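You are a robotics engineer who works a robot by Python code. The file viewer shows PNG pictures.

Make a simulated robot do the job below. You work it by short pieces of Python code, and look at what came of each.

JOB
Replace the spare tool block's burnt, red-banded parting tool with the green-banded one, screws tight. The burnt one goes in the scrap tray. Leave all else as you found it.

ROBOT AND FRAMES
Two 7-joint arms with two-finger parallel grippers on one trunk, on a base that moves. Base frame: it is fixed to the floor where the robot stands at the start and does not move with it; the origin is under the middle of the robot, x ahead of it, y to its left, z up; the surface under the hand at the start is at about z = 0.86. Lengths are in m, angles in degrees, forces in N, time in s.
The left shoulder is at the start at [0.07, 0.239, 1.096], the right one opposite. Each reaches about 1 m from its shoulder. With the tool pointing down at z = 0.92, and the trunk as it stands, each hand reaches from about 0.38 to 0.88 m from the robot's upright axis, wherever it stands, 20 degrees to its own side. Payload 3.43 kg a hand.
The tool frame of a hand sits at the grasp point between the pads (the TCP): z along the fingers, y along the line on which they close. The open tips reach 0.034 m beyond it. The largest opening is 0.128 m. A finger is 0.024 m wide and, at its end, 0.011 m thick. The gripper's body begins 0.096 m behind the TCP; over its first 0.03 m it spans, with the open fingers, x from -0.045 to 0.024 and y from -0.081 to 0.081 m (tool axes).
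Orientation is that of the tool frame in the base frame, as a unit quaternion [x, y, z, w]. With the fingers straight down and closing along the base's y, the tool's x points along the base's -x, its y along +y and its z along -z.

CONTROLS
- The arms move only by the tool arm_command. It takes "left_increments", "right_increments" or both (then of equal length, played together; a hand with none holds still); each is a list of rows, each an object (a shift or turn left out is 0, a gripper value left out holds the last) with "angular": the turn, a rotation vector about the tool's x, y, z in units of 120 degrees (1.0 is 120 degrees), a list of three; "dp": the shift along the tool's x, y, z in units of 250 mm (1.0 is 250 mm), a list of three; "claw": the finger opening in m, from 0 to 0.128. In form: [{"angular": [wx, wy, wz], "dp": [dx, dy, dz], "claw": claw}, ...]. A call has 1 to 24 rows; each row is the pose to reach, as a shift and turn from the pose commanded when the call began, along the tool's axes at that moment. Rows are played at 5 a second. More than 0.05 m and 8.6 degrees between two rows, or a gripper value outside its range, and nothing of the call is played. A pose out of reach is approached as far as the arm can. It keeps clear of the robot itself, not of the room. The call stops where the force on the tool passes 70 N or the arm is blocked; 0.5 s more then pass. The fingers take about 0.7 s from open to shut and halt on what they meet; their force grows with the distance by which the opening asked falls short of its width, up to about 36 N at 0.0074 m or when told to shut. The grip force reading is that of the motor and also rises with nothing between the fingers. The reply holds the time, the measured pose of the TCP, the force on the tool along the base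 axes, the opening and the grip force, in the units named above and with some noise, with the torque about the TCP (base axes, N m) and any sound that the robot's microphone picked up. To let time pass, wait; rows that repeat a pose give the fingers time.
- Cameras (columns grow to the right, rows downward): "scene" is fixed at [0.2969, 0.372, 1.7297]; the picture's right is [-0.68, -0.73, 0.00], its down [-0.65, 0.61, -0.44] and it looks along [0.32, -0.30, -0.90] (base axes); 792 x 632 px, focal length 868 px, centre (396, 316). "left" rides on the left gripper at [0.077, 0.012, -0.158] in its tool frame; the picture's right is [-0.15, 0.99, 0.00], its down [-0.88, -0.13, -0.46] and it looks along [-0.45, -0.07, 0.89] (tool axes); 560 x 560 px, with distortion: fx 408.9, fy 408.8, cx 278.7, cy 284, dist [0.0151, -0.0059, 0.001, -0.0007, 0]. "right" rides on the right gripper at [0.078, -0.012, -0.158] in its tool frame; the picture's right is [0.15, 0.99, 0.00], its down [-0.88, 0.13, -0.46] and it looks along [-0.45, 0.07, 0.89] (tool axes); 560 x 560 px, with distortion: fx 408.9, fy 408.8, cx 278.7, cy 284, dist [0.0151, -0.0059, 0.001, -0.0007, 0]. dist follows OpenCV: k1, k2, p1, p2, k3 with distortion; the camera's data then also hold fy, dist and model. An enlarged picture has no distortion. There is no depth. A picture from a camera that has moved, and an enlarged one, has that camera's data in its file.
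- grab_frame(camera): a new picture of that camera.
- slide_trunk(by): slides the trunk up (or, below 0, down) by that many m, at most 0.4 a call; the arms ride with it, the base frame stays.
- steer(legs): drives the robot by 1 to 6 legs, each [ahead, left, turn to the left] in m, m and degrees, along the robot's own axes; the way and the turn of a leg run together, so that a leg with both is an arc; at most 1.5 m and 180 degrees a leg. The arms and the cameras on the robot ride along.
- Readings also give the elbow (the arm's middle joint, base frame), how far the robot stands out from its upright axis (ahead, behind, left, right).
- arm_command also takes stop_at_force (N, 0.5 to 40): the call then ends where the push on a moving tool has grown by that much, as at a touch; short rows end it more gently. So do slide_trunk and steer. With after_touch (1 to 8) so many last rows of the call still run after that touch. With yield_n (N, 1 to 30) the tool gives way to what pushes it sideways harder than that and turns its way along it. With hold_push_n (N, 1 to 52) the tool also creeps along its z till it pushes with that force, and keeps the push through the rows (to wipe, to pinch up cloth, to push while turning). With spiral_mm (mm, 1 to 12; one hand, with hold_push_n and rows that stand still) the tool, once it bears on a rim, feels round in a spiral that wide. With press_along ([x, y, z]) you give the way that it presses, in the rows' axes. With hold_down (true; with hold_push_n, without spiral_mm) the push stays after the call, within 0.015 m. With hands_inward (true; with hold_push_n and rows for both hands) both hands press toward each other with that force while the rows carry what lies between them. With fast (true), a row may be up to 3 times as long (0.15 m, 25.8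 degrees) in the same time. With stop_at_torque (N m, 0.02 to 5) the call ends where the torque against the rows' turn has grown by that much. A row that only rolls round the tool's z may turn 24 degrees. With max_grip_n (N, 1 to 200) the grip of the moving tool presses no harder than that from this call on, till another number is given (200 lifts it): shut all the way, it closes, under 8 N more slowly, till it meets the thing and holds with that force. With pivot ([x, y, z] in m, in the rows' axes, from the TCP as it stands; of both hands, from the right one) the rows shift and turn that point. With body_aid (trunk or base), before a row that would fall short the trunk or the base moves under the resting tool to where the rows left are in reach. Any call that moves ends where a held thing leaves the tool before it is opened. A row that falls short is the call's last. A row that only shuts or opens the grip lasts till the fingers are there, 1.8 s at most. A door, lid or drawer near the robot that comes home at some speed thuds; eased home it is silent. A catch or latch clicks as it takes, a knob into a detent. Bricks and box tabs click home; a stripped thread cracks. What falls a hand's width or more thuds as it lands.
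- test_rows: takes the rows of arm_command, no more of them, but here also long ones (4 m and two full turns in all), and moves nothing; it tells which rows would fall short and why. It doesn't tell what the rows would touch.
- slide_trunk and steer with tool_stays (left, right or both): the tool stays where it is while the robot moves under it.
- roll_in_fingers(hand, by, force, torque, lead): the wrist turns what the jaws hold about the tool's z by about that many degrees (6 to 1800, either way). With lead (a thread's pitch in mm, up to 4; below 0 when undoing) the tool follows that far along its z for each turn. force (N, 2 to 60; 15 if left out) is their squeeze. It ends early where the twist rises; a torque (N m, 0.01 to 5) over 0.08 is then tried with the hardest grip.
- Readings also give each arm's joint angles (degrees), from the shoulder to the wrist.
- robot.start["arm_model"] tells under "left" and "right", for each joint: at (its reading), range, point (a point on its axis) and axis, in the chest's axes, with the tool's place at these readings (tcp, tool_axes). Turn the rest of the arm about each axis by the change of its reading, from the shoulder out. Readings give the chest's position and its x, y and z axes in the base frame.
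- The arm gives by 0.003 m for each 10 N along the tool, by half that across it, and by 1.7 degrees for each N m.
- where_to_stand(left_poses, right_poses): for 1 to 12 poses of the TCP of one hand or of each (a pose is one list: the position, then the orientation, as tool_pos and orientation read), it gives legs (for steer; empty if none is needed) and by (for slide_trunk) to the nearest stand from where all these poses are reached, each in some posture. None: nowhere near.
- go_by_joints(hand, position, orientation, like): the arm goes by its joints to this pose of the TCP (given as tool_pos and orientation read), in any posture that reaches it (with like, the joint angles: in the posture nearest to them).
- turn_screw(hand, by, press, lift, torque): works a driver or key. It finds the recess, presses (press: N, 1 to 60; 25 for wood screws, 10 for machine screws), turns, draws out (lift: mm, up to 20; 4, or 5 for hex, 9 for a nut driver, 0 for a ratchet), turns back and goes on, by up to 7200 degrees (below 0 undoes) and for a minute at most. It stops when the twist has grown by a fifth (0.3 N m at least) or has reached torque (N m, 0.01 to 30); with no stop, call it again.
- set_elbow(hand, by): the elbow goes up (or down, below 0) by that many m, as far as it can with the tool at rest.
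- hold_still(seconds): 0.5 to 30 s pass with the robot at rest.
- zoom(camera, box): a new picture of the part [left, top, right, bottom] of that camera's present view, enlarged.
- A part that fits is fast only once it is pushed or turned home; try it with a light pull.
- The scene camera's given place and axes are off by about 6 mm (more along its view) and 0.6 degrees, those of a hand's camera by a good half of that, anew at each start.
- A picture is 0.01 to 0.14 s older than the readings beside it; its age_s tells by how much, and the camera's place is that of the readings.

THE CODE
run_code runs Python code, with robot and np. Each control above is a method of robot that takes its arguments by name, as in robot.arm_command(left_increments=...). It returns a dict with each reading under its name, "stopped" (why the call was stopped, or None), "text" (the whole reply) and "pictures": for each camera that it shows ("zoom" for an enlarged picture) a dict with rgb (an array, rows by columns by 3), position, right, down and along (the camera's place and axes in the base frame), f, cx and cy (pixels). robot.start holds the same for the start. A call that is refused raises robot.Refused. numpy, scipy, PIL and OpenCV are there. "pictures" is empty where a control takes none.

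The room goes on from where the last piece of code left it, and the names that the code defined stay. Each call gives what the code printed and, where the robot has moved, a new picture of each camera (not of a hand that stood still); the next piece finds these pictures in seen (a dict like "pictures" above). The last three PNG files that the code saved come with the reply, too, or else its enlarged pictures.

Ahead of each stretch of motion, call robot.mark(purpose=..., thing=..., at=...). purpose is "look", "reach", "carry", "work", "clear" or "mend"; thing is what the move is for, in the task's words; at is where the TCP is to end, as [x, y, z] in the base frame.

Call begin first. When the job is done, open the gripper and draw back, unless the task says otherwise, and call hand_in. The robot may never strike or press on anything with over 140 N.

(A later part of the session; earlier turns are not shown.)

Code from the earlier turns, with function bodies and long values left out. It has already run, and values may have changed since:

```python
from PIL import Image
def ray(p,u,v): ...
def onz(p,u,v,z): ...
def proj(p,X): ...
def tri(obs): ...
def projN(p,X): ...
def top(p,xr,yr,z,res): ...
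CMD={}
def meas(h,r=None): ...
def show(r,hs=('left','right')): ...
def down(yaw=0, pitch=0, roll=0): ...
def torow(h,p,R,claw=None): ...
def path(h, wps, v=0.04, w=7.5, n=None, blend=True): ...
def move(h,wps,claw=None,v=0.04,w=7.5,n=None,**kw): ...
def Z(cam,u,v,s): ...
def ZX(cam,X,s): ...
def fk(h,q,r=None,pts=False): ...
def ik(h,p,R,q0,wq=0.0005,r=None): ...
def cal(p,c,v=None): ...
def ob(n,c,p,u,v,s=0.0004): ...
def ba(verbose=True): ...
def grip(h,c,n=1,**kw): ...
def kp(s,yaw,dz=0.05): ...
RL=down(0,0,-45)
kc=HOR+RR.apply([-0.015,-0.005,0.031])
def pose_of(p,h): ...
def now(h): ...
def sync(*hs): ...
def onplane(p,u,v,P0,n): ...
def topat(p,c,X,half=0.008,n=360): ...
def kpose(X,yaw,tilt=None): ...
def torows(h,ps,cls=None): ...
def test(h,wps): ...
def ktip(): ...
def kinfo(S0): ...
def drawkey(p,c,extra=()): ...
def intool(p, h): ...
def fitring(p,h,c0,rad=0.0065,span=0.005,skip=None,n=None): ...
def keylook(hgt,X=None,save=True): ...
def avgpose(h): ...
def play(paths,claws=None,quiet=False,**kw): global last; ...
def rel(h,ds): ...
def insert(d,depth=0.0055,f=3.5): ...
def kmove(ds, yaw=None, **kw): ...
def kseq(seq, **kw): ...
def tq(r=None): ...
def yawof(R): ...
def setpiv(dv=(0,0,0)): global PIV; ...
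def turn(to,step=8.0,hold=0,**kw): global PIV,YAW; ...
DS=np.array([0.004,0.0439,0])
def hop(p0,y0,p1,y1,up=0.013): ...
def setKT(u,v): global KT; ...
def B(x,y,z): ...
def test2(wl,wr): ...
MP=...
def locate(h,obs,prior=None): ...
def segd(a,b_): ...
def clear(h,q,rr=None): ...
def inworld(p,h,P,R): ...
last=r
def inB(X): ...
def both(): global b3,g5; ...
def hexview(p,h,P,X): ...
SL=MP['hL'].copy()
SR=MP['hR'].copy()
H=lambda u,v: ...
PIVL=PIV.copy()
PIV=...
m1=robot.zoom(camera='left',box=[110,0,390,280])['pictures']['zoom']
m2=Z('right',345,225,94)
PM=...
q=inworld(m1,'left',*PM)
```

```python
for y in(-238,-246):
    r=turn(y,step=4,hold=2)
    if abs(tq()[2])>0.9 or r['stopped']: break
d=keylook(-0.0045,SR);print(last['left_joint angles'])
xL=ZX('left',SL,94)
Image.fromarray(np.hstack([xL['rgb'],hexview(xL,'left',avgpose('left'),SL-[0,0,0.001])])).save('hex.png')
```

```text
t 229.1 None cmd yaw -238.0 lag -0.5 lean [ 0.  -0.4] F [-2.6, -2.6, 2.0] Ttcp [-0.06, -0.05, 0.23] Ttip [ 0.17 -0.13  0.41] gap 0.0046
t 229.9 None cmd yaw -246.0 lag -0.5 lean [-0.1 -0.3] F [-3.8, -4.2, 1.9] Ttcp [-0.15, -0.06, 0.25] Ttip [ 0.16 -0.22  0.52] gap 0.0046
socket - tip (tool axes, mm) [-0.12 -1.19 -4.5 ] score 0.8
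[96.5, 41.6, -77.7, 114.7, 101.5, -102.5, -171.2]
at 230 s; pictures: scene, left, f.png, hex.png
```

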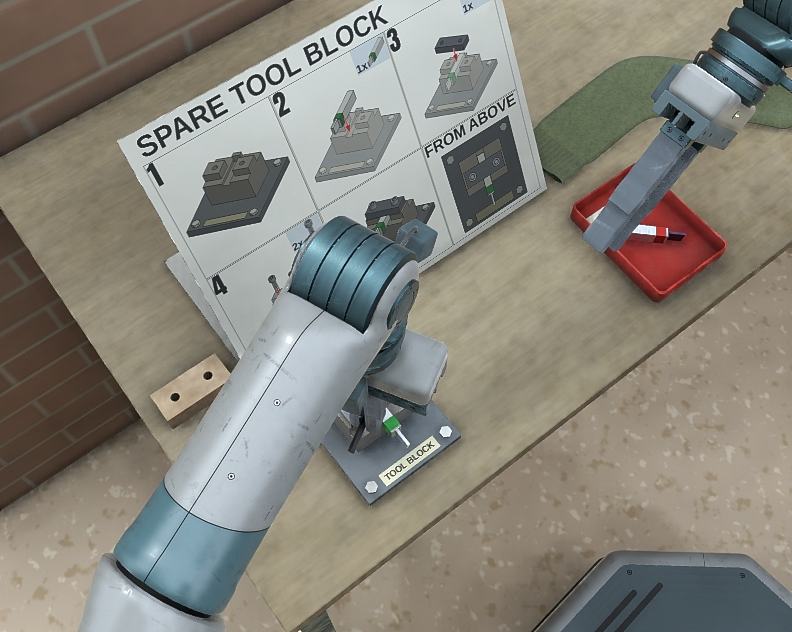

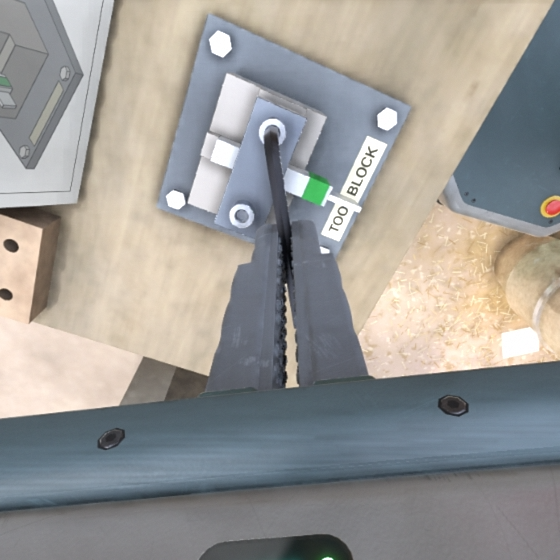

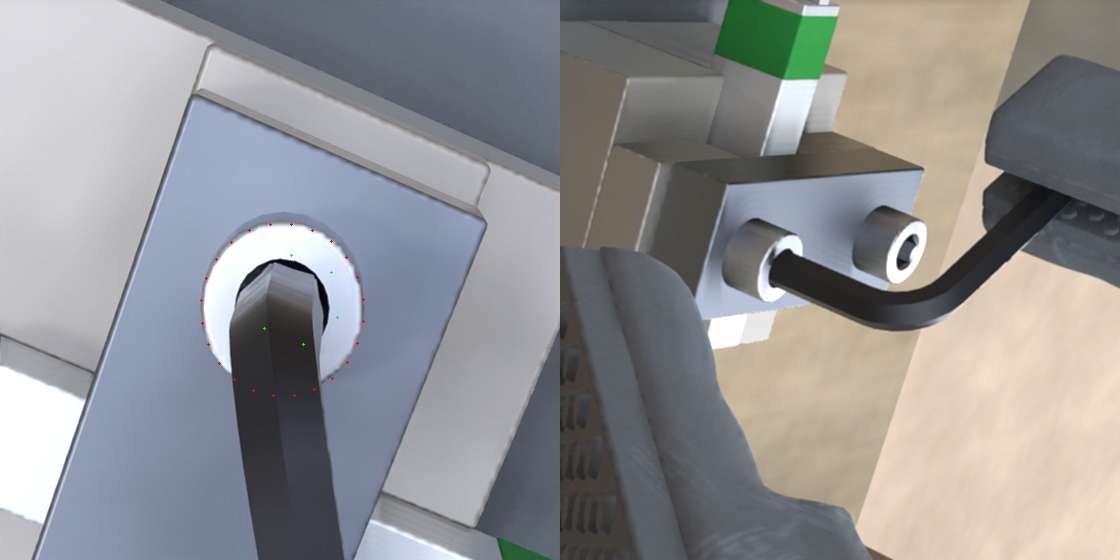

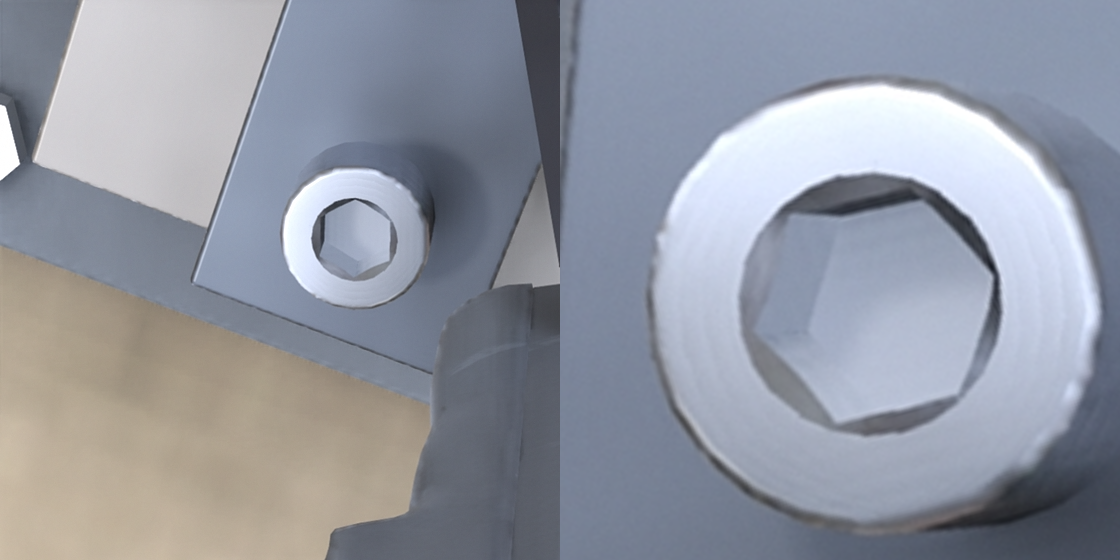

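```python
PIV=PIV+[-0.0004,-0.0004,0];PIVR=PIV.copy()
tgt=PIVL+[0,0,0.0047+0.0006+0.0022]
robot.mark(purpose='carry',thing='hex key to the left screw',at=kpose(tgt,-75.7)[0].tolist())
ps=hop(PIV,-242,tgt,-75.7,up=0.014)
r=play({'left':[kpose(PIV,-242)]+ps[:3]})
if np.linalg.norm(r['left_wrist_force'])<3:
    r=play({'left':ps[3:]});YAW=-75.7
d=keylook(0.0022,SL);kinfo(SL)
```

```text
t 231.3 stopped: None
left [0.5247, 0.1954, 0.9967] z [-0.001  0.003 -1.   ] y [-0.884 -0.468 -0.001] F [-0.5, -0.1, -1.0] T [-0.02, 0.0, -0.02] gap 0.0046 gf 35.7 
   q [98.5, 40.9, -78.2, 114.4, 103.1, -103.0, -167.2] elb [0.4039, 0.5042, 1.1509]
t 236.0 stopped: None
left [0.5644, 0.1438, 0.9909] z [-0.002  0.004 -1.   ] y [ 0.969  0.246 -0.001] F [0.2, 0.4, -1.0] T [0.0, 0.01, 0.07] gap 0.0046 gf 36.3 
   q [108.2, 33.0, -94.1, 105.4, 106.1, -91.7, -4.3] elb [0.4221, 0.4501, 1.2095]
socket - tip (tool axes, mm) [ 0.89 -0.89  2.2 ] score 0.77
tip-screw mm [ 0.17 -2.08  1.63] yaw -75.82 lean [-0.1   0.16]
at 236 s; pictures: scene, left, f.png
```

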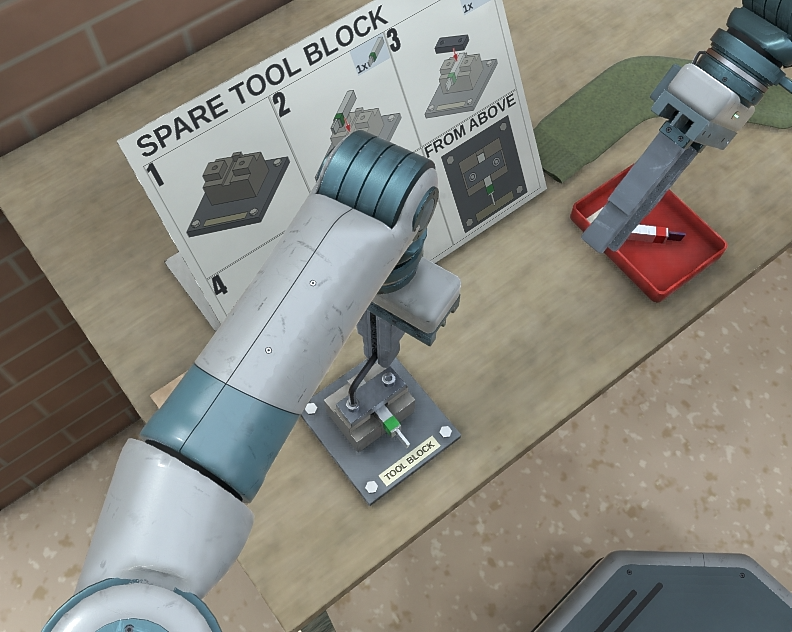

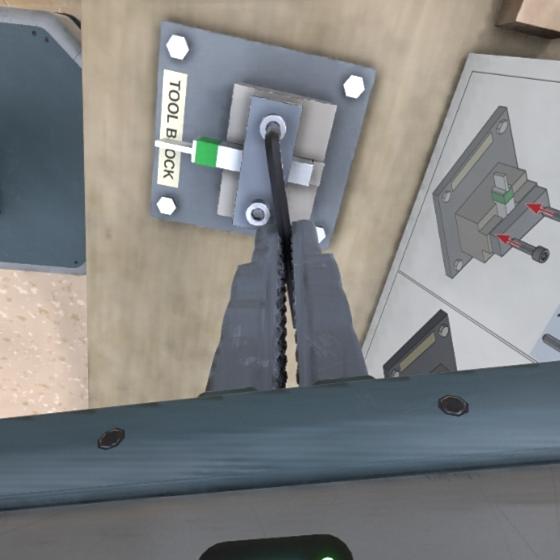

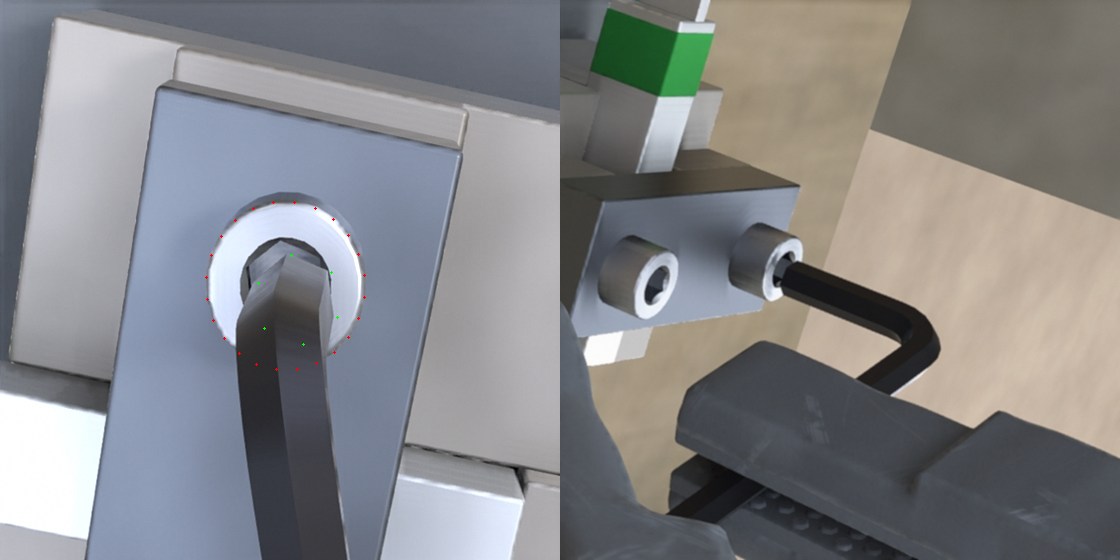

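```python
d=(d-setKT(286,254))*1000
robot.mark(purpose='work',thing='left screw',at=kpose(SL-[0,0,0.006],-140)[0].tolist())
r=kseq([(d[0],d[1],0.8,0),(d[0],d[1],1.6,0),(d[0],d[1],2.4,0),(d[0],d[1],3.0,2),(d[0],d[1],3.5,-2),(d[0],d[1],3.8,0)])
d=keylook(-0.001,SL);kinfo(SL)
```

```text
KT [0.0517 0.0002 0.0527]
t 237.6 stopped: None
left [0.5651, 0.1441, 0.9865] z [ 0.001  0.004 -1.   ] y [0.969 0.247 0.002] F [0.3, 2.9, 2.0] T [0.14, 0.03, -0.03] gap 0.0046 gf 35.7 
   q [107.8, 33.2, -94.0, 106.0, 105.5, -91.5, -3.9] elb [0.4224, 0.4515, 1.2102]
socket - tip (tool axes, mm) [ 0.05  0.19 -1.  ] score 0.74
tip-screw mm [-1.1  -0.9  -1.26] yaw -75.89 lean [0.27 0.3 ]
at 238 s; pictures: scene, left, f.png
```

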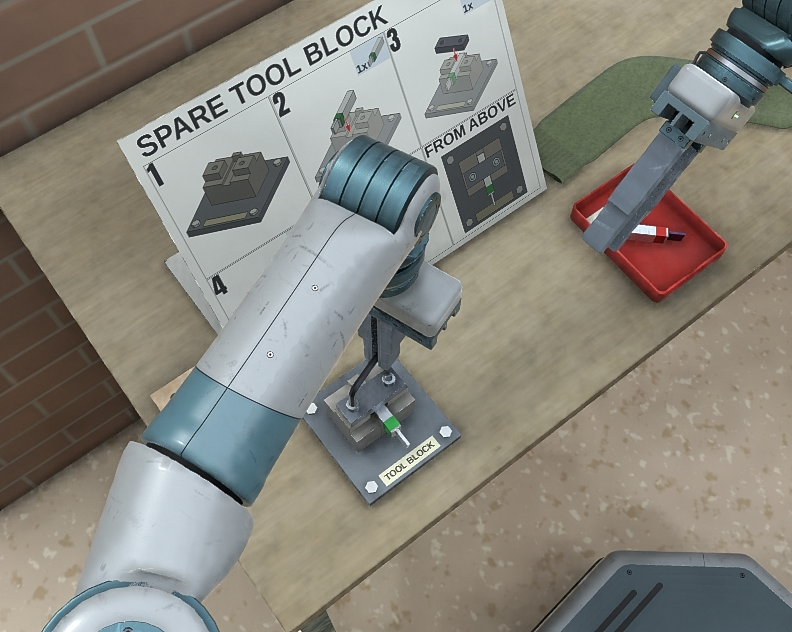

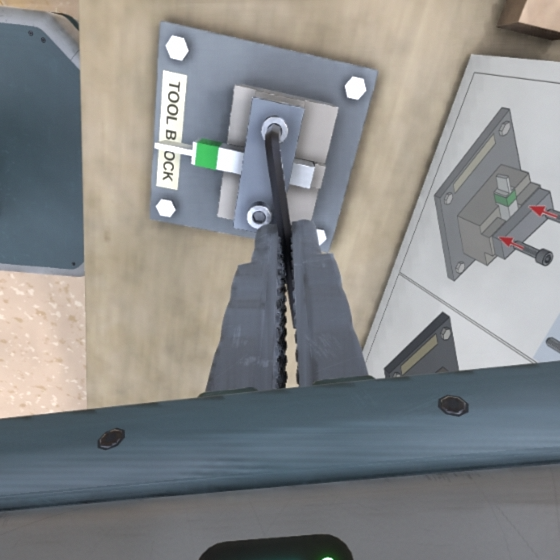

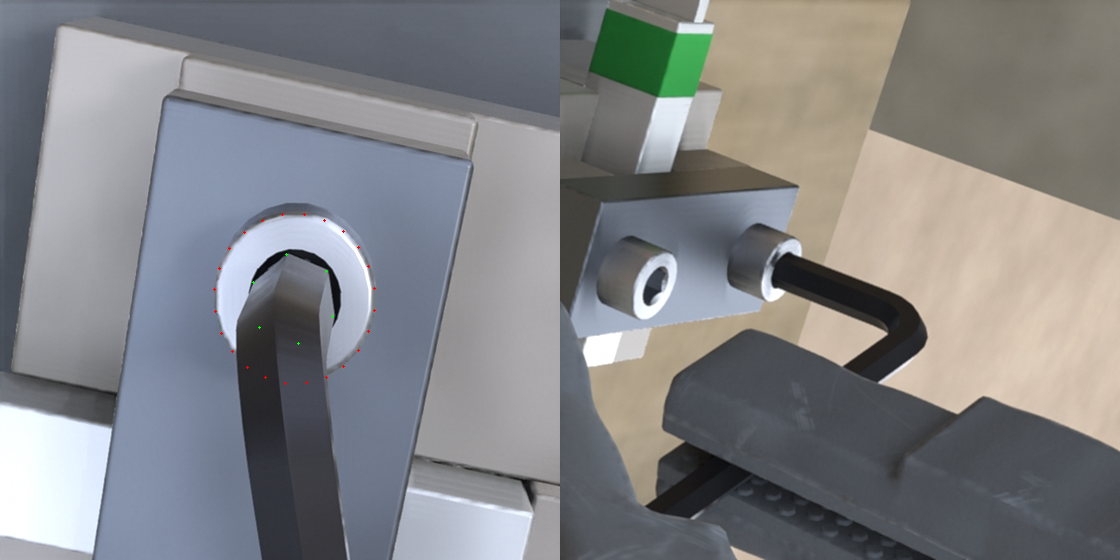

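```python
r=kseq([(0.4,0.15,1.2,0),(0.5,0.2,2.4,0),(0.5,0.2,3.5,0)])
if r['left_wrist_force'][2]<6:
    YAW=-75.7;setpiv()
    for y in(-88,-108,-128,-143):
        r=turn(y,step=5,hold=2,stop_at_torque=0.8)
        if abs(tq()[2])>0.62 or r['stopped']: break
d=keylook(-0.0045,SL);kinfo(SL)
```

```text
t 238.6 stopped: None
left [0.5628, 0.1448, 0.9839] z [ 0.005 -0.004 -1.   ] y [0.969 0.246 0.004] F [1.4, -1.6, 1.0] T [-0.07, -0.04, -0.03] gap 0.0046 gf 36.1 
   q [108.2, 33.6, -95.0, 106.4, 105.5, -90.4, -4.0] elb [0.4231, 0.4565, 1.209]
t 239.7 None cmd yaw -88.0 lag -0.7 lean [ 0.1 -0.4] F [3.6, -3.6, 2.6] Ttcp [-0.04, -0.01, 0.14] Ttip [0.02 0.18 0.32] gap 0.0046
t 241.1 None cmd yaw -108.0 lag -0.5 lean [ 0.1 -0.1] F [4.9, -5.0, 1.0] Ttcp [-0.11, -0.07, 0.26] Ttip [0.1  0.2  0.58] gap 0.0046
t 242.3 None cmd yaw -128.0 lag -0.9 lean [ 0.1 -0. ] F [6.4, -4.5, 0.4] Ttcp [-0.08, -0.15, 0.4] Ttip [0.14 0.2  0.8 ] gap 0.0046
socket - tip (tool axes, mm) [-0.21 -1.01 -4.5 ] score 0.79
tip-screw mm [-0.27 -1.09 -3.94] yaw -127.1 lean [ 0.11 -0.03]
at 242 s; pictures: scene, left, f.png
```

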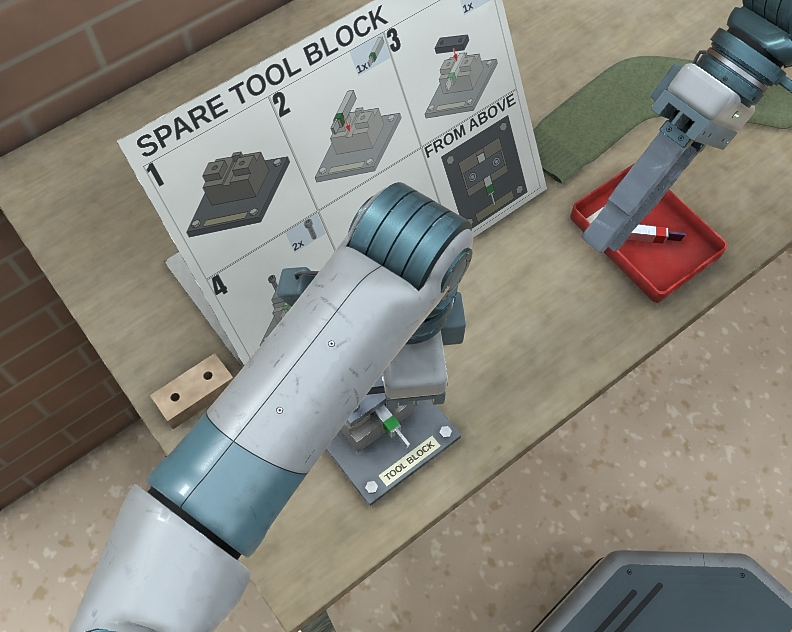

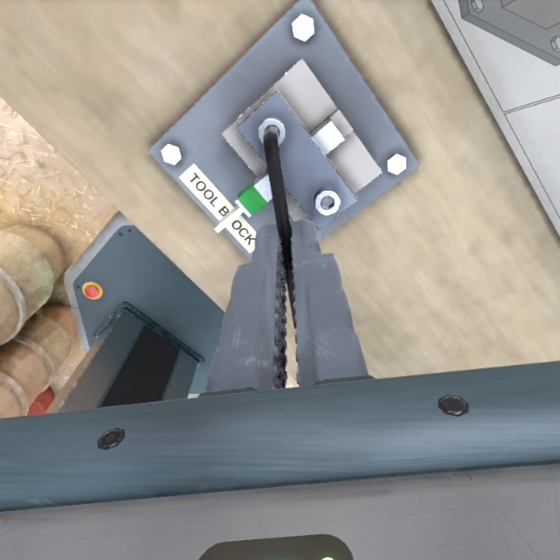

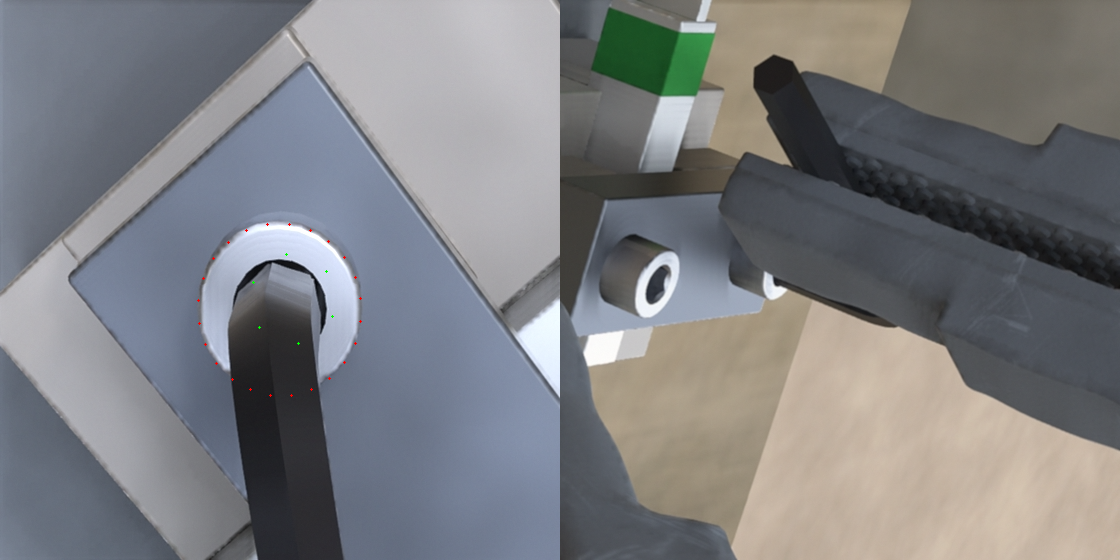

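```python
xR=ZX('left',SR,94);hv=hexview(xR,'left',avgpose('left'),SR-[0,0,0.001])
PIVL=PIV.copy()
tgt=PIV-DS+[0,0,0.0047+0.0003+0.0022]
robot.mark(purpose='carry',thing='hex key to the right screw',at=kpose(tgt,-120)[0].tolist())
ps=hop(PIV,-122,tgt,-120,up=0.013)
r=play({'left':[kpose(PIV,-122)]+ps[:3]})
if np.linalg.norm(r['left_wrist_force'])<3:
    r=play({'left':ps[3:]});YAW=-120.0
d=keylook(0.0022,SR);kinfo(SR)
Image.fromarray(hv).save('hex.png')
```

```text
t 243.5 stopped: None
left [0.5246, 0.1513, 0.9962] z [ 0.003 -0.001 -1.   ] y [ 0.849 -0.528  0.003] F [-0.2, -0.4, -0.6] T [0.01, -0.01, 0.02] gap 0.0045 gf 36.0 
   q [107.1, 36.2, -90.0, 113.3, 106.4, -93.7, -44.8] elb [0.4125, 0.4721, 1.2008]
t 245.6 stopped: None
left [0.5186, 0.1049, 0.9908] z [-0.001  0.002 -1.   ] y [ 0.865 -0.502 -0.002] F [0.7, 0.9, 0.4] T [0.0, -0.02, -0.01] gap 0.0045 gf 36.0 
   q [106.5, 30.3, -89.7, 112.0, 106.3, -92.7, -38.6] elb [0.434, 0.435, 1.2044]
socket - tip (tool axes, mm) [0.58 1.1  2.2 ] score 0.7
tip-screw mm [-2.6  -2.15  2.2 ] yaw -120.33 lean [-0.08  0.12]
at 246 s; pictures: scene, left, f.png, hex.png
```

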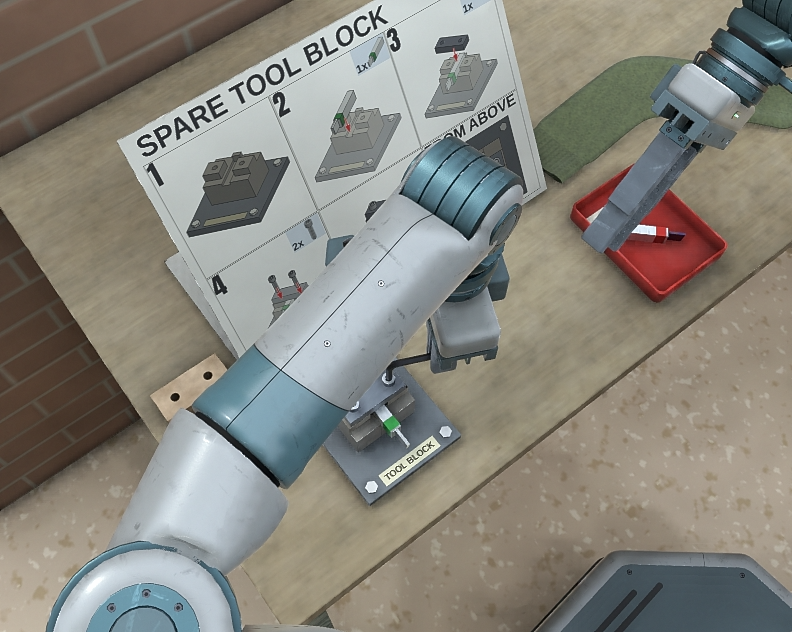

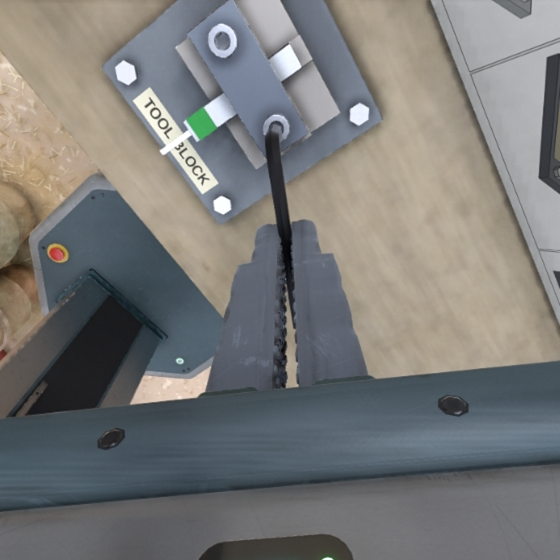

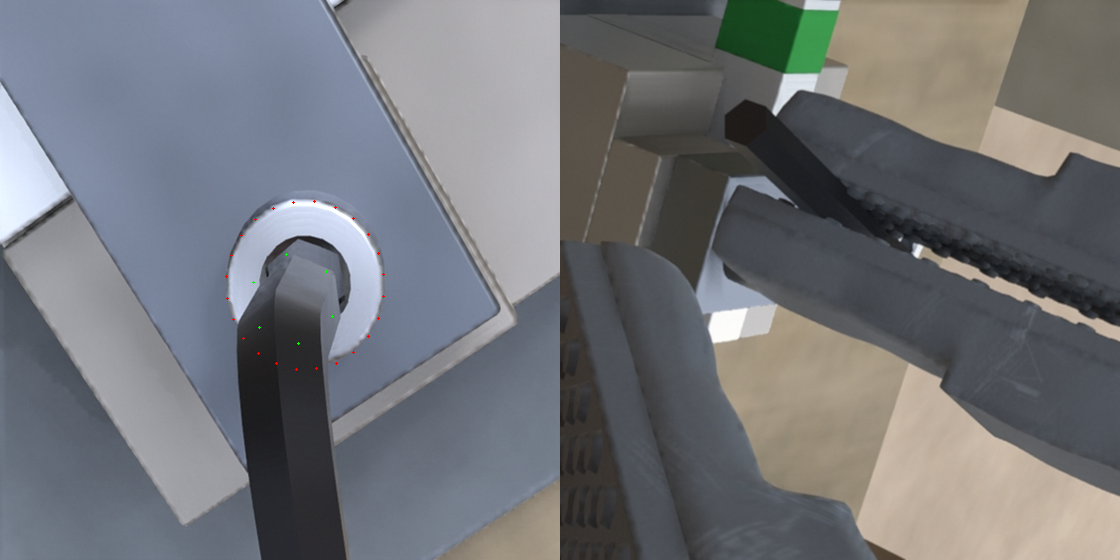

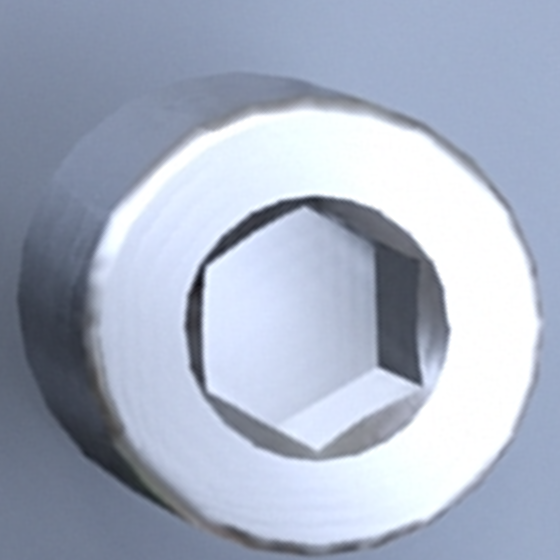

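```python
d=(d-setKT(294,255))*1000;print(d)
robot.mark(purpose='work',thing='right screw',at=kpose(SR-[0,0,0.006],-140)[0].tolist())
r=kseq([(d[0],d[1],0.8,1),(d[0],d[1],1.6,2),(d[0],d[1],2.4,2),(d[0],d[1],3.0,4),(d[0],d[1],3.5,0),(d[0],d[1],3.8,2)])
d=keylook(-0.001,SR);kinfo(SR)
```

```text
KT [0.0515 0.0008 0.0527]
[0.7429 0.4736 2.2   ]
t 247.2 stopped: None
left [0.5226, 0.1058, 0.989] z [ 0.002  0.008 -1.   ] y [ 0.881 -0.473 -0.002] F [-0.8, -0.6, 3.2] T [0.22, -0.05, 0.04] gap 0.0045 gf 36.1 
   q [106.3, 30.1, -90.0, 111.7, 105.7, -92.8, -36.9] elb [0.4353, 0.4314, 1.205]
socket - tip (tool axes, mm) [-1.54 -0.03 -1.  ] score 0.6
tip-screw mm [ 0.83 -0.6   0.6 ] yaw -118.22 lean [0.23 0.4 ]
at 247 s; pictures: scene, left, f.png
```

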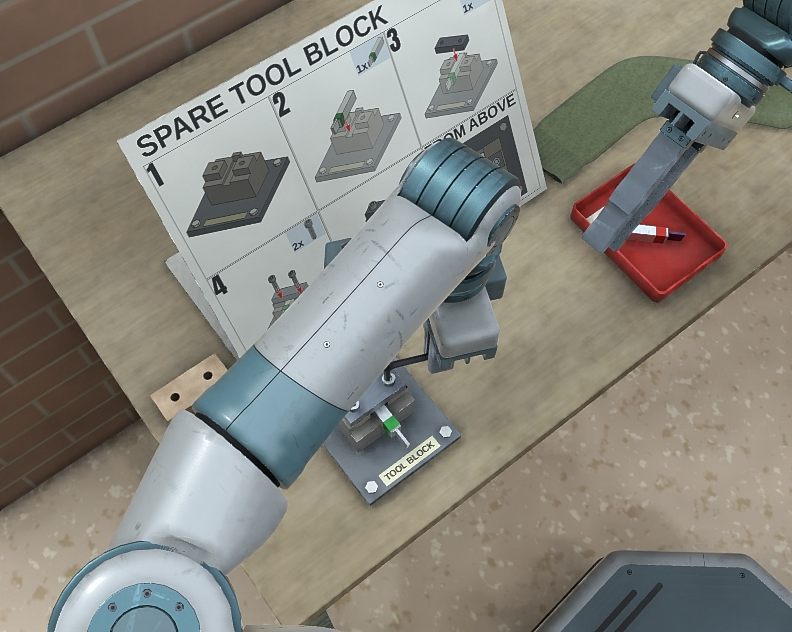

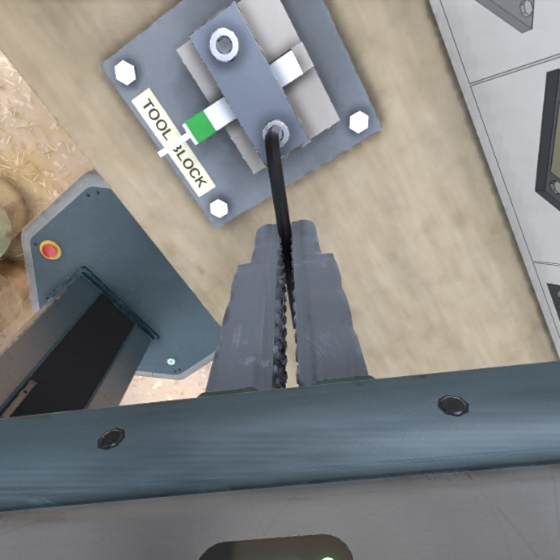

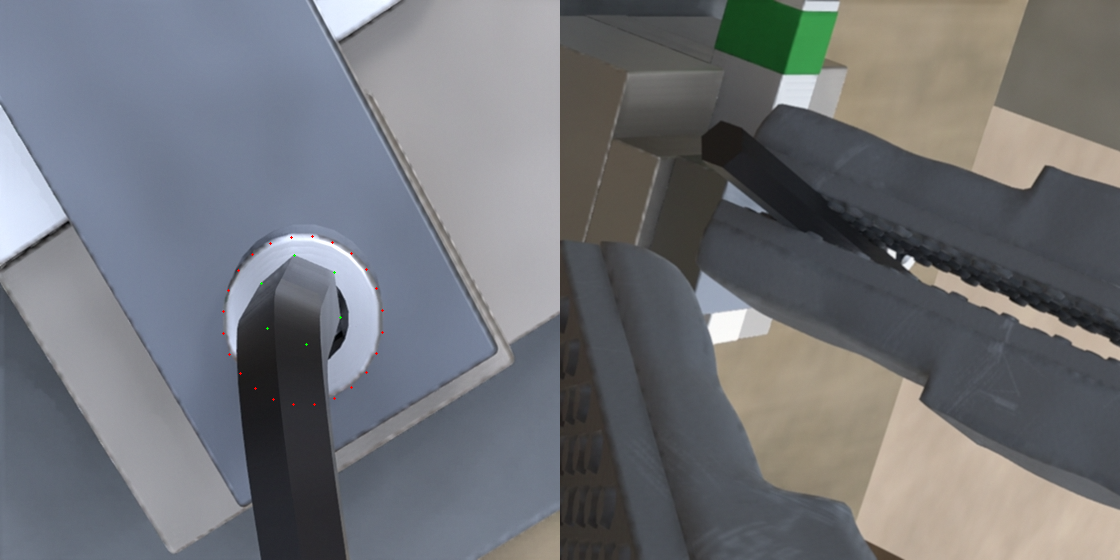

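```python
r=kseq([(-0.5,0,-0.5,0),(-1.0,0,-0.5,0),(-1.4,0,-0.3,1.5),(-1.5,0,0.1,-1.5),(-1.5,0,0.5,0)])
d=keylook(-0.001,SR);kinfo(SR)
```

```text
t 248.5 stopped: None
left [0.5225, 0.1049, 0.9871] z [ 0.  0. -1.] y [ 0.882 -0.472  0.   ] F [0.2, -0.7, -0.6] T [-0.07, 0.0, -0.02] gap 0.0045 gf 36.1 
   q [106.6, 30.3, -90.6, 111.8, 106.1, -91.9, -37.0] elb [0.4386, 0.4303, 1.206]
socket - tip (tool axes, mm) [-0.37 -0.   -1.  ] score 0.79
tip-screw mm [-1.37 -0.71 -3.58] yaw -118.13 lean [-0.11  0.08]
at 249 s; pictures: scene, f.png
```

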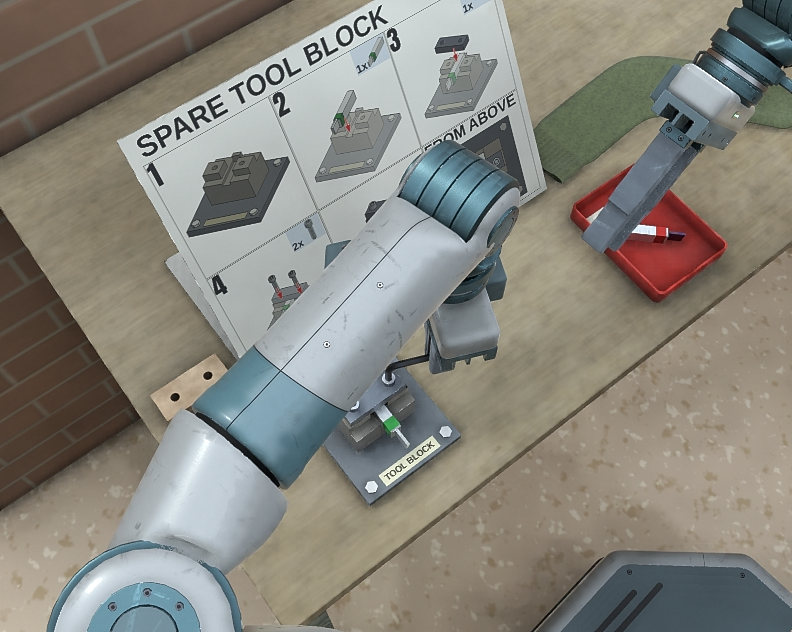

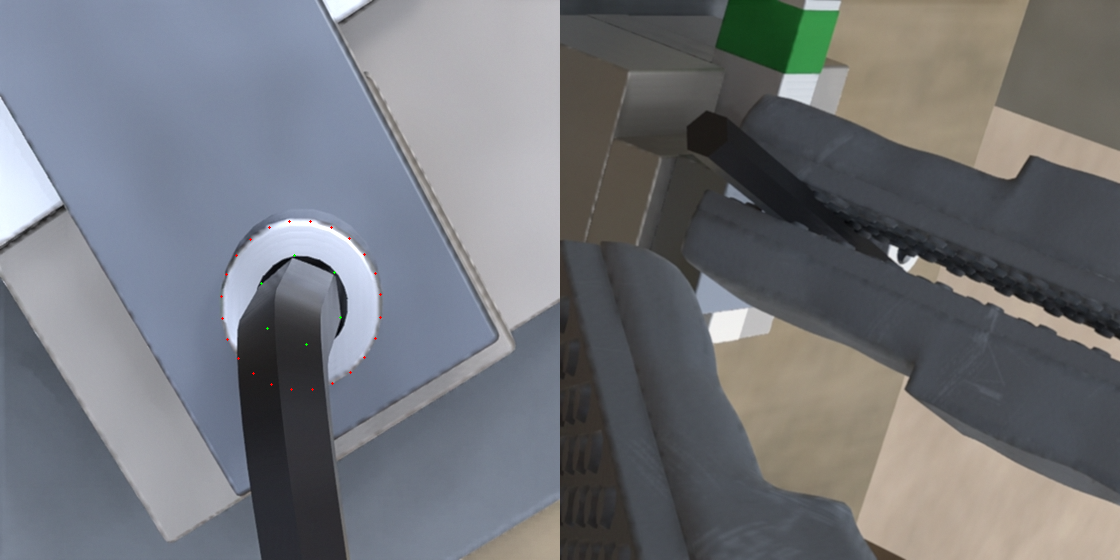

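```python
r=kseq([(-0.1,0,1.1,0),(-0.1,0,2.2,0),(-0.1,0,3.2,0)])
if r['left_wrist_force'][2]<6:
    YAW=-118.0;setpiv()
    for y in(-131,-142,-152,-162):
        r=turn(y,step=4,hold=2,stop_at_torque=1.0)
        if abs(tq()[2])>0.76 or r['stopped']: break
d=keylook(-0.0045,SR);kinfo(SR)
```

```text
t 249.4 stopped: None
left [0.5229, 0.1044, 0.984] z [ 0.002  0.004 -1.   ] y [ 0.882 -0.472  0.   ] F [1.6, 0.5, 3.2] T [0.15, -0.2, -0.05] gap 0.0045 gf 36.4 
   q [106.4, 30.2, -90.7, 112.0, 105.6, -91.8, -36.7] elb [0.436, 0.4343, 1.2075]
t 251.0 None cmd yaw -131.0 lag -1.1 lean [0.3 0.1] F [5.3, -2.8, 3.3] Ttcp [-0.07, 0.01, 0.46] Ttip [-0.05  0.4   0.76] gap 0.0046
t 252.2 None cmd yaw -142.0 lag -1.3 lean [ 0.4 -0. ] F [4.1, -5.0, 3.7] Ttcp [0.01, -0.09, 0.57] Ttip [0.16 0.28 0.9 ] gap 0.0051
socket - tip (tool axes, mm) [-0.17 -1.7  -4.5 ] score 0.71
tip-screw mm [ 0.59 -3.   -4.25] yaw -140.78 lean [ 0.34 -0.02]
at 252 s; pictures: scene, left, f.png
```

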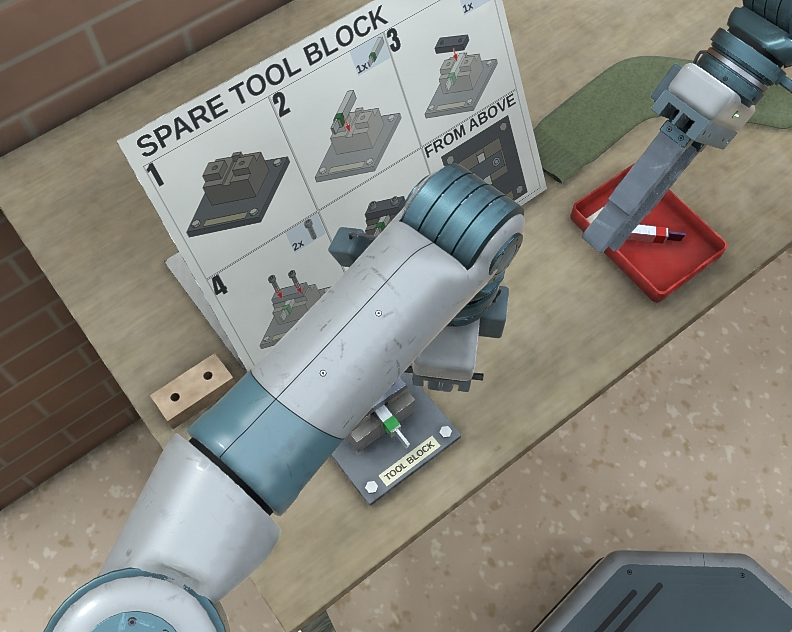

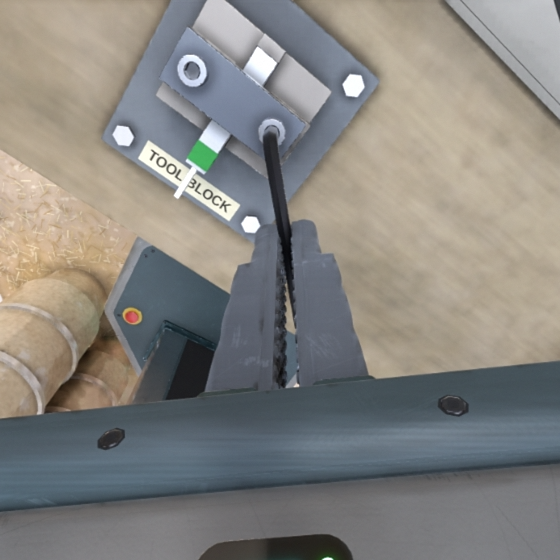

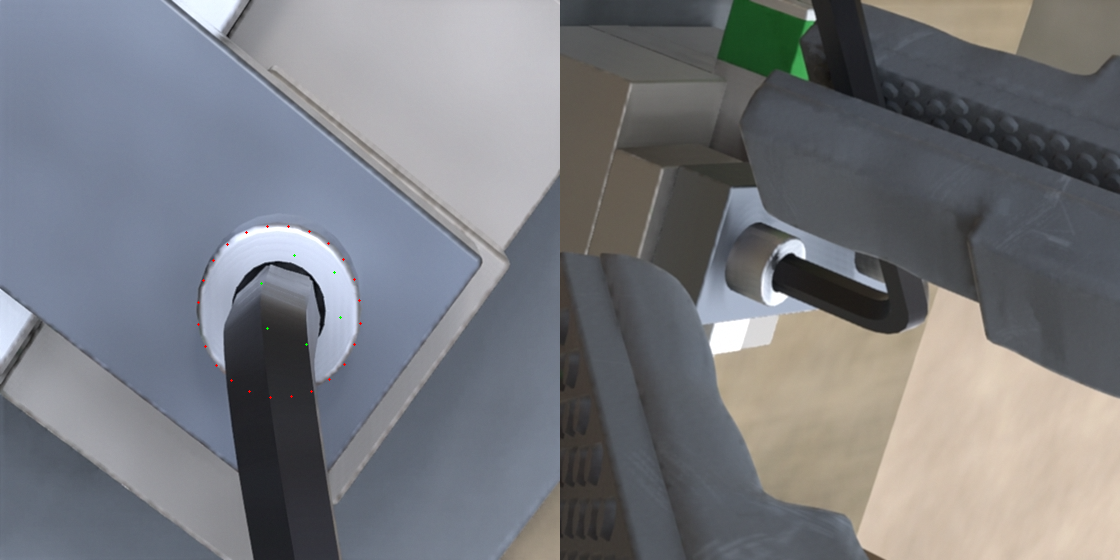

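```python
robot.mark(purpose='carry',thing='hex key to the right hand',at=[0.5145,-0.009,0.997])
r=play({'left':[kpose(PIV,-137),kpose(PIV,-134)]+[kpose(PIV+[0,0,z],-134) for z in(0.003,0.008,0.016)]})
m1=robot.zoom(camera='left',box=[100,0,400,300])['pictures']['zoom']
if np.linalg.norm(r['left_wrist_force'])<3:
    wl=[([0.515,0.08,1.035],down(-85,0,-12)),([0.5145,-0.009,0.997],RL)]
    if 'every row' in test('left',wl)['text']: r=move('left',wl,w=7.5)
h1=Z('left',280,215,240);h3=ZX('scene',kc,130);h2=ZX('right',kc,220)
Image.fromarray(m1['rgb']).resize((1120,1120),Image.BICUBIC).save('z1.png')
Image.fromarray(np.hstack([h1['rgb'],h2['rgb']])).save('f.png');Image.fromarray(h3['rgb']).save('z2.png')
```

```text
t 253.8 stopped: None
left [0.5114, 0.1139, 0.9983] z [-0.005  0.002 -1.   ] y [ 0.718 -0.696 -0.005] F [0.2, -0.1, 0.6] T [-0.03, 0.01, 0.01] gap 0.005 gf 35.9 
   q [106.6, 31.6, -88.1, 113.4, 107.2, -94.1, -52.0] elb [0.4281, 0.4446, 1.2042]
every row is in reach
t 258.3 stopped: None
left [0.5166, -0.009, 0.9951] z [-0.    -0.707 -0.707] y [-0.004  0.707 -0.707] F [0.5, -0.2, -0.7] T [0.05, 0.0, -0.03] gap 0.0049 gf 36.4 
   q [109.4, 36.9, -103.7, 117.8, 117.3, -37.9, 69.7] elb [0.406, 0.477, 1.206]
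at 258 s; pictures: scene, left, z1.png, f.png, z2.png
```

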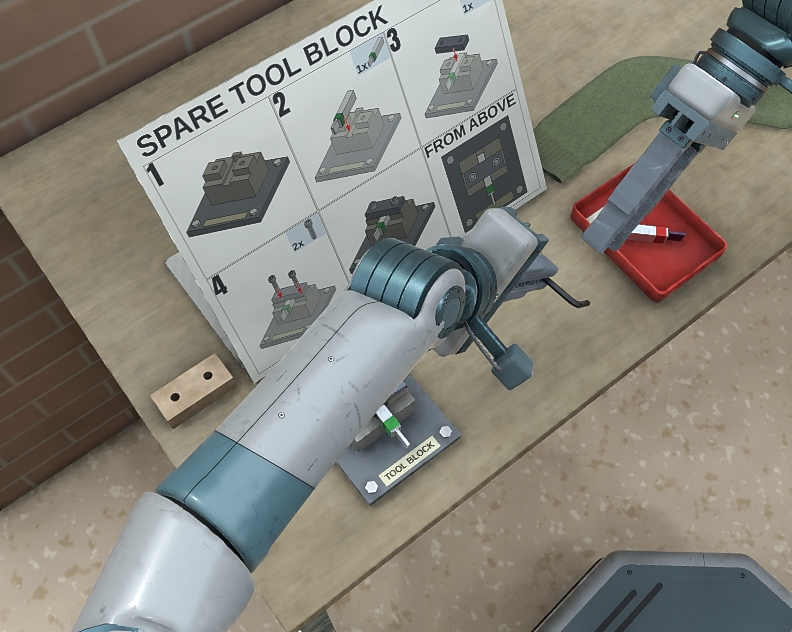

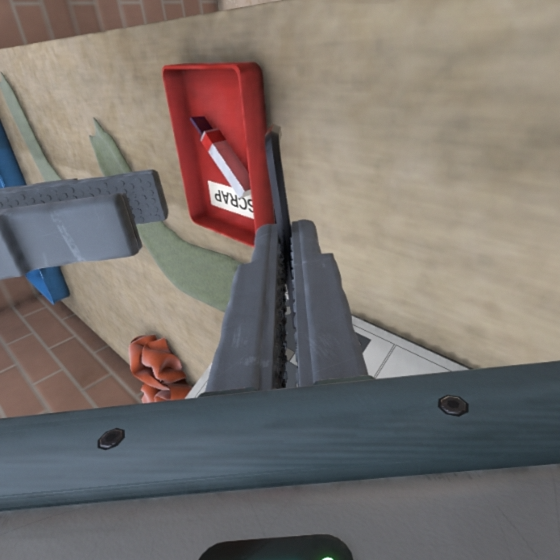

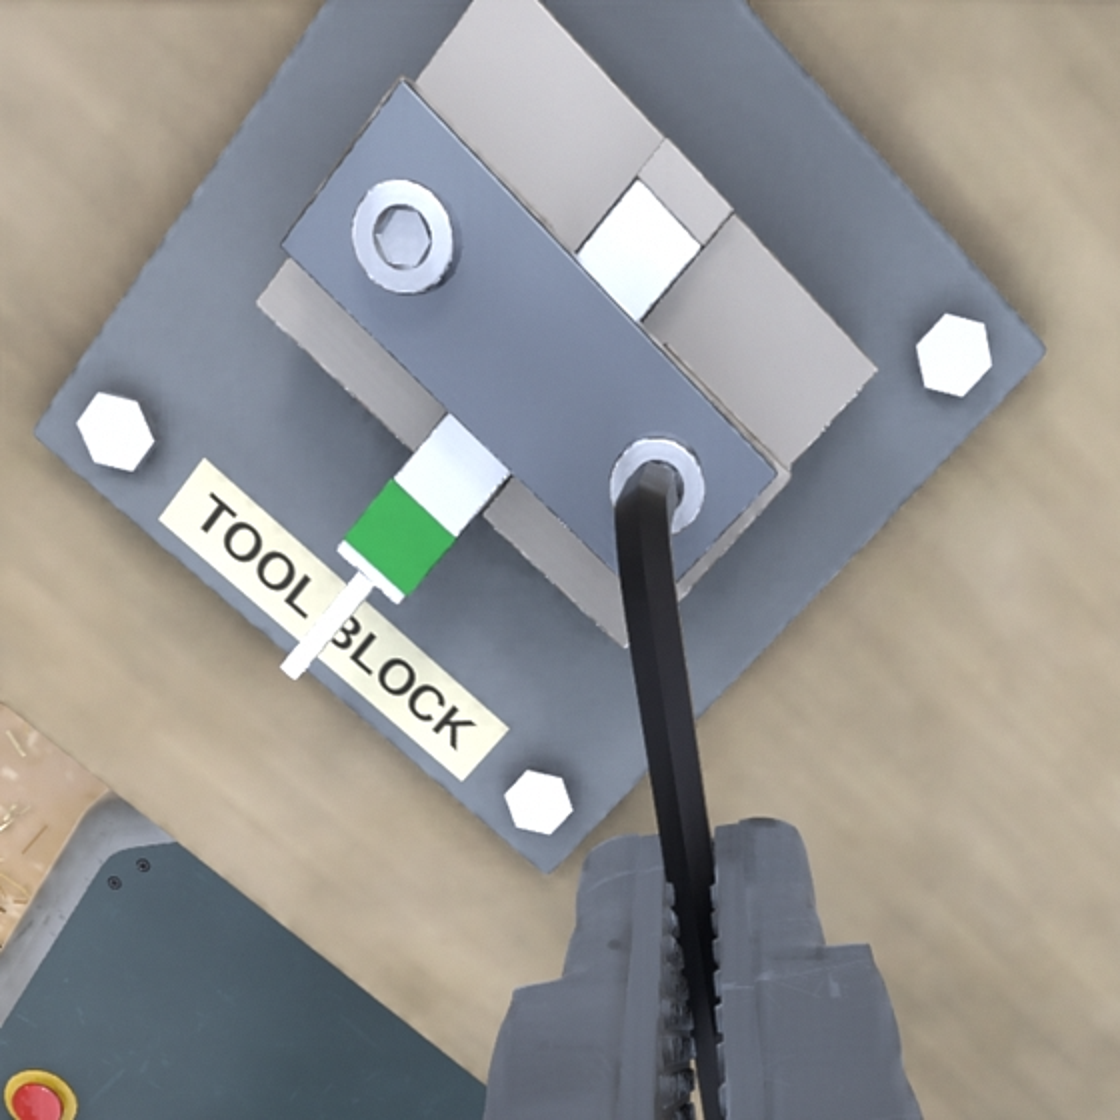

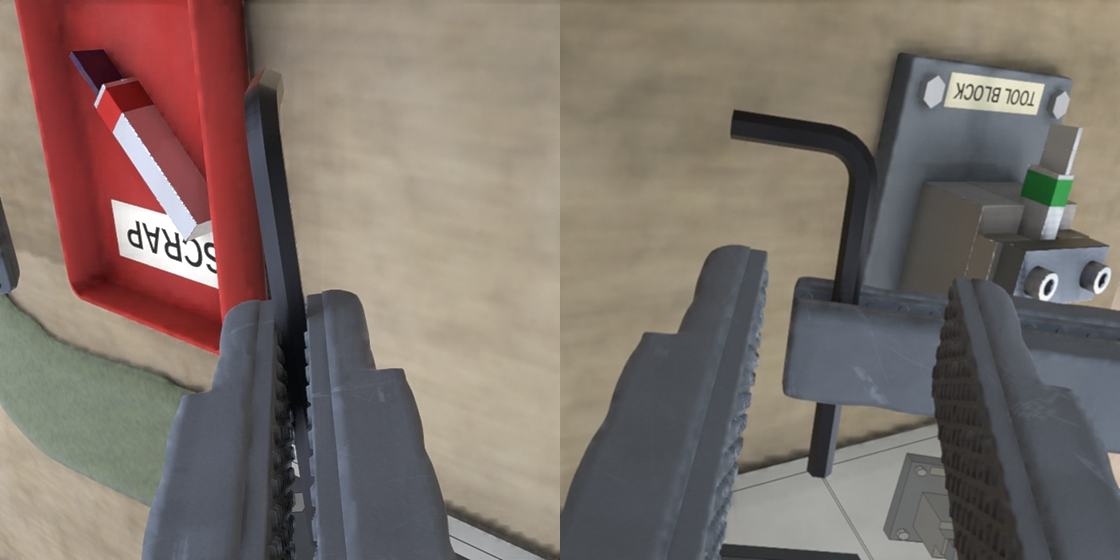

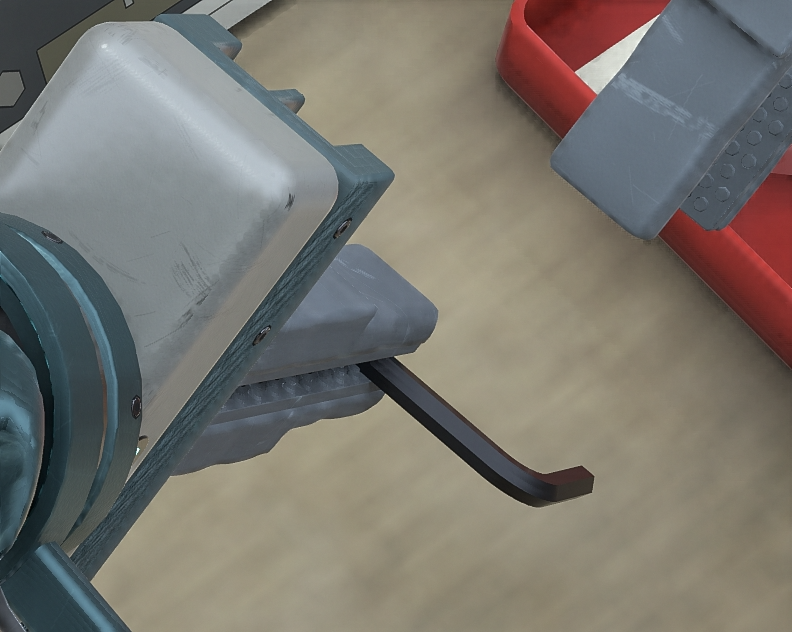

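```python
PM=locate('left',[(m1,MP['hR']-[0,0,0.0013],*H(657,486)),(m1,MP['hL']-[0,0,0.0013],*H(403,237)),(m1,MP['BR'],*H(954,354)),(m1,MP['FL'],*H(116,432)),(m1,MP['FR'],*H(539,802))],pose_of(m1,'left'))
q=inworld(m1,'left',*PM);print('bar',[inB(onz(q,*H(*uv),0.928)) for uv in((402,78),(777,473),(281,246))],'tool',[inB(onz(q,*H(*uv),0.916)) for uv in((639,180),(701,247),(337,550),(396,604))])
q=intool(h2,'right');ks_=[onplane(q,*uv,np.array([0,0,0.0918]),np.array([0,0,1.])) for uv in((173,125),(302,185),(286,300),(260,474))];print(ks_)
pL,RLm=avgpose('left');pR,RRm=avgpose('right');print(RRm.inv().apply(pL+RLm.apply([0.0295,0,0.0206])-pR))
dp=np.array([ks_[0][0]-0.022,(ks_[1][1]+ks_[2][1])/2,0.0635]);print(dp)
p,R=CMD['right'];tp=p+R.apply(dp)
robot.mark(purpose='reach',thing='hex key',at=tp.tolist())
r=move('right',[(tp,R)],v=0.016,claw=0.024)
h1=Z('left',280,215,200);h2=Z('right',265,250,140)
Image.fromarray(np.hstack([h1['rgb'],h2['rgb']])).save('f.png')
```

```text
hand in block frame mm [-32.4 -60.8 999. ] yaw -134.19 lean [-0.28  0.26] res [ 0.2  0.1  0.3 -0.1 -0.2  0.  -0.2  0.  -0.1 -0. ]
bar [array([ 12.9,  34.3, 928. ]), array([ 11.9, -33.5, 928. ]), array([-12.8,  34.4, 928. ])] tool [array([ 25.2,   5.4, 916. ]), array([ 25.1,  -6.4, 916. ]), array([-41.7,   6.1, 916. ]), array([-41.9,  -5.4, 916. ])]
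[array([ 0.0209, -0.0313,  0.0918]), array([0.0112, 0.0007, 0.0918]), array([-0.0187,  0.0011,  0.0918]), array([-0.0707,  0.0012,  0.0918])]
[-0.001   0.0009  0.0923]
[-0.0011  0.0009  0.0635]
t 259.7 stopped: None
right [0.4839, -0.0472, 1.0022] z [-0.006  0.709 -0.705] y [0.002 0.705 0.709] F [-0.2, -0.1, -0.3] T [-0.01, 0.0, 0.03] gap 0.0244 gf 0.0 
   q [101.0, 48.7, -90.5, 125.3, -67.5, 48.5, -107.0] elb [0.379, -0.5333, 1.1537]
at 260 s; pictures: scene, right, f.png
```

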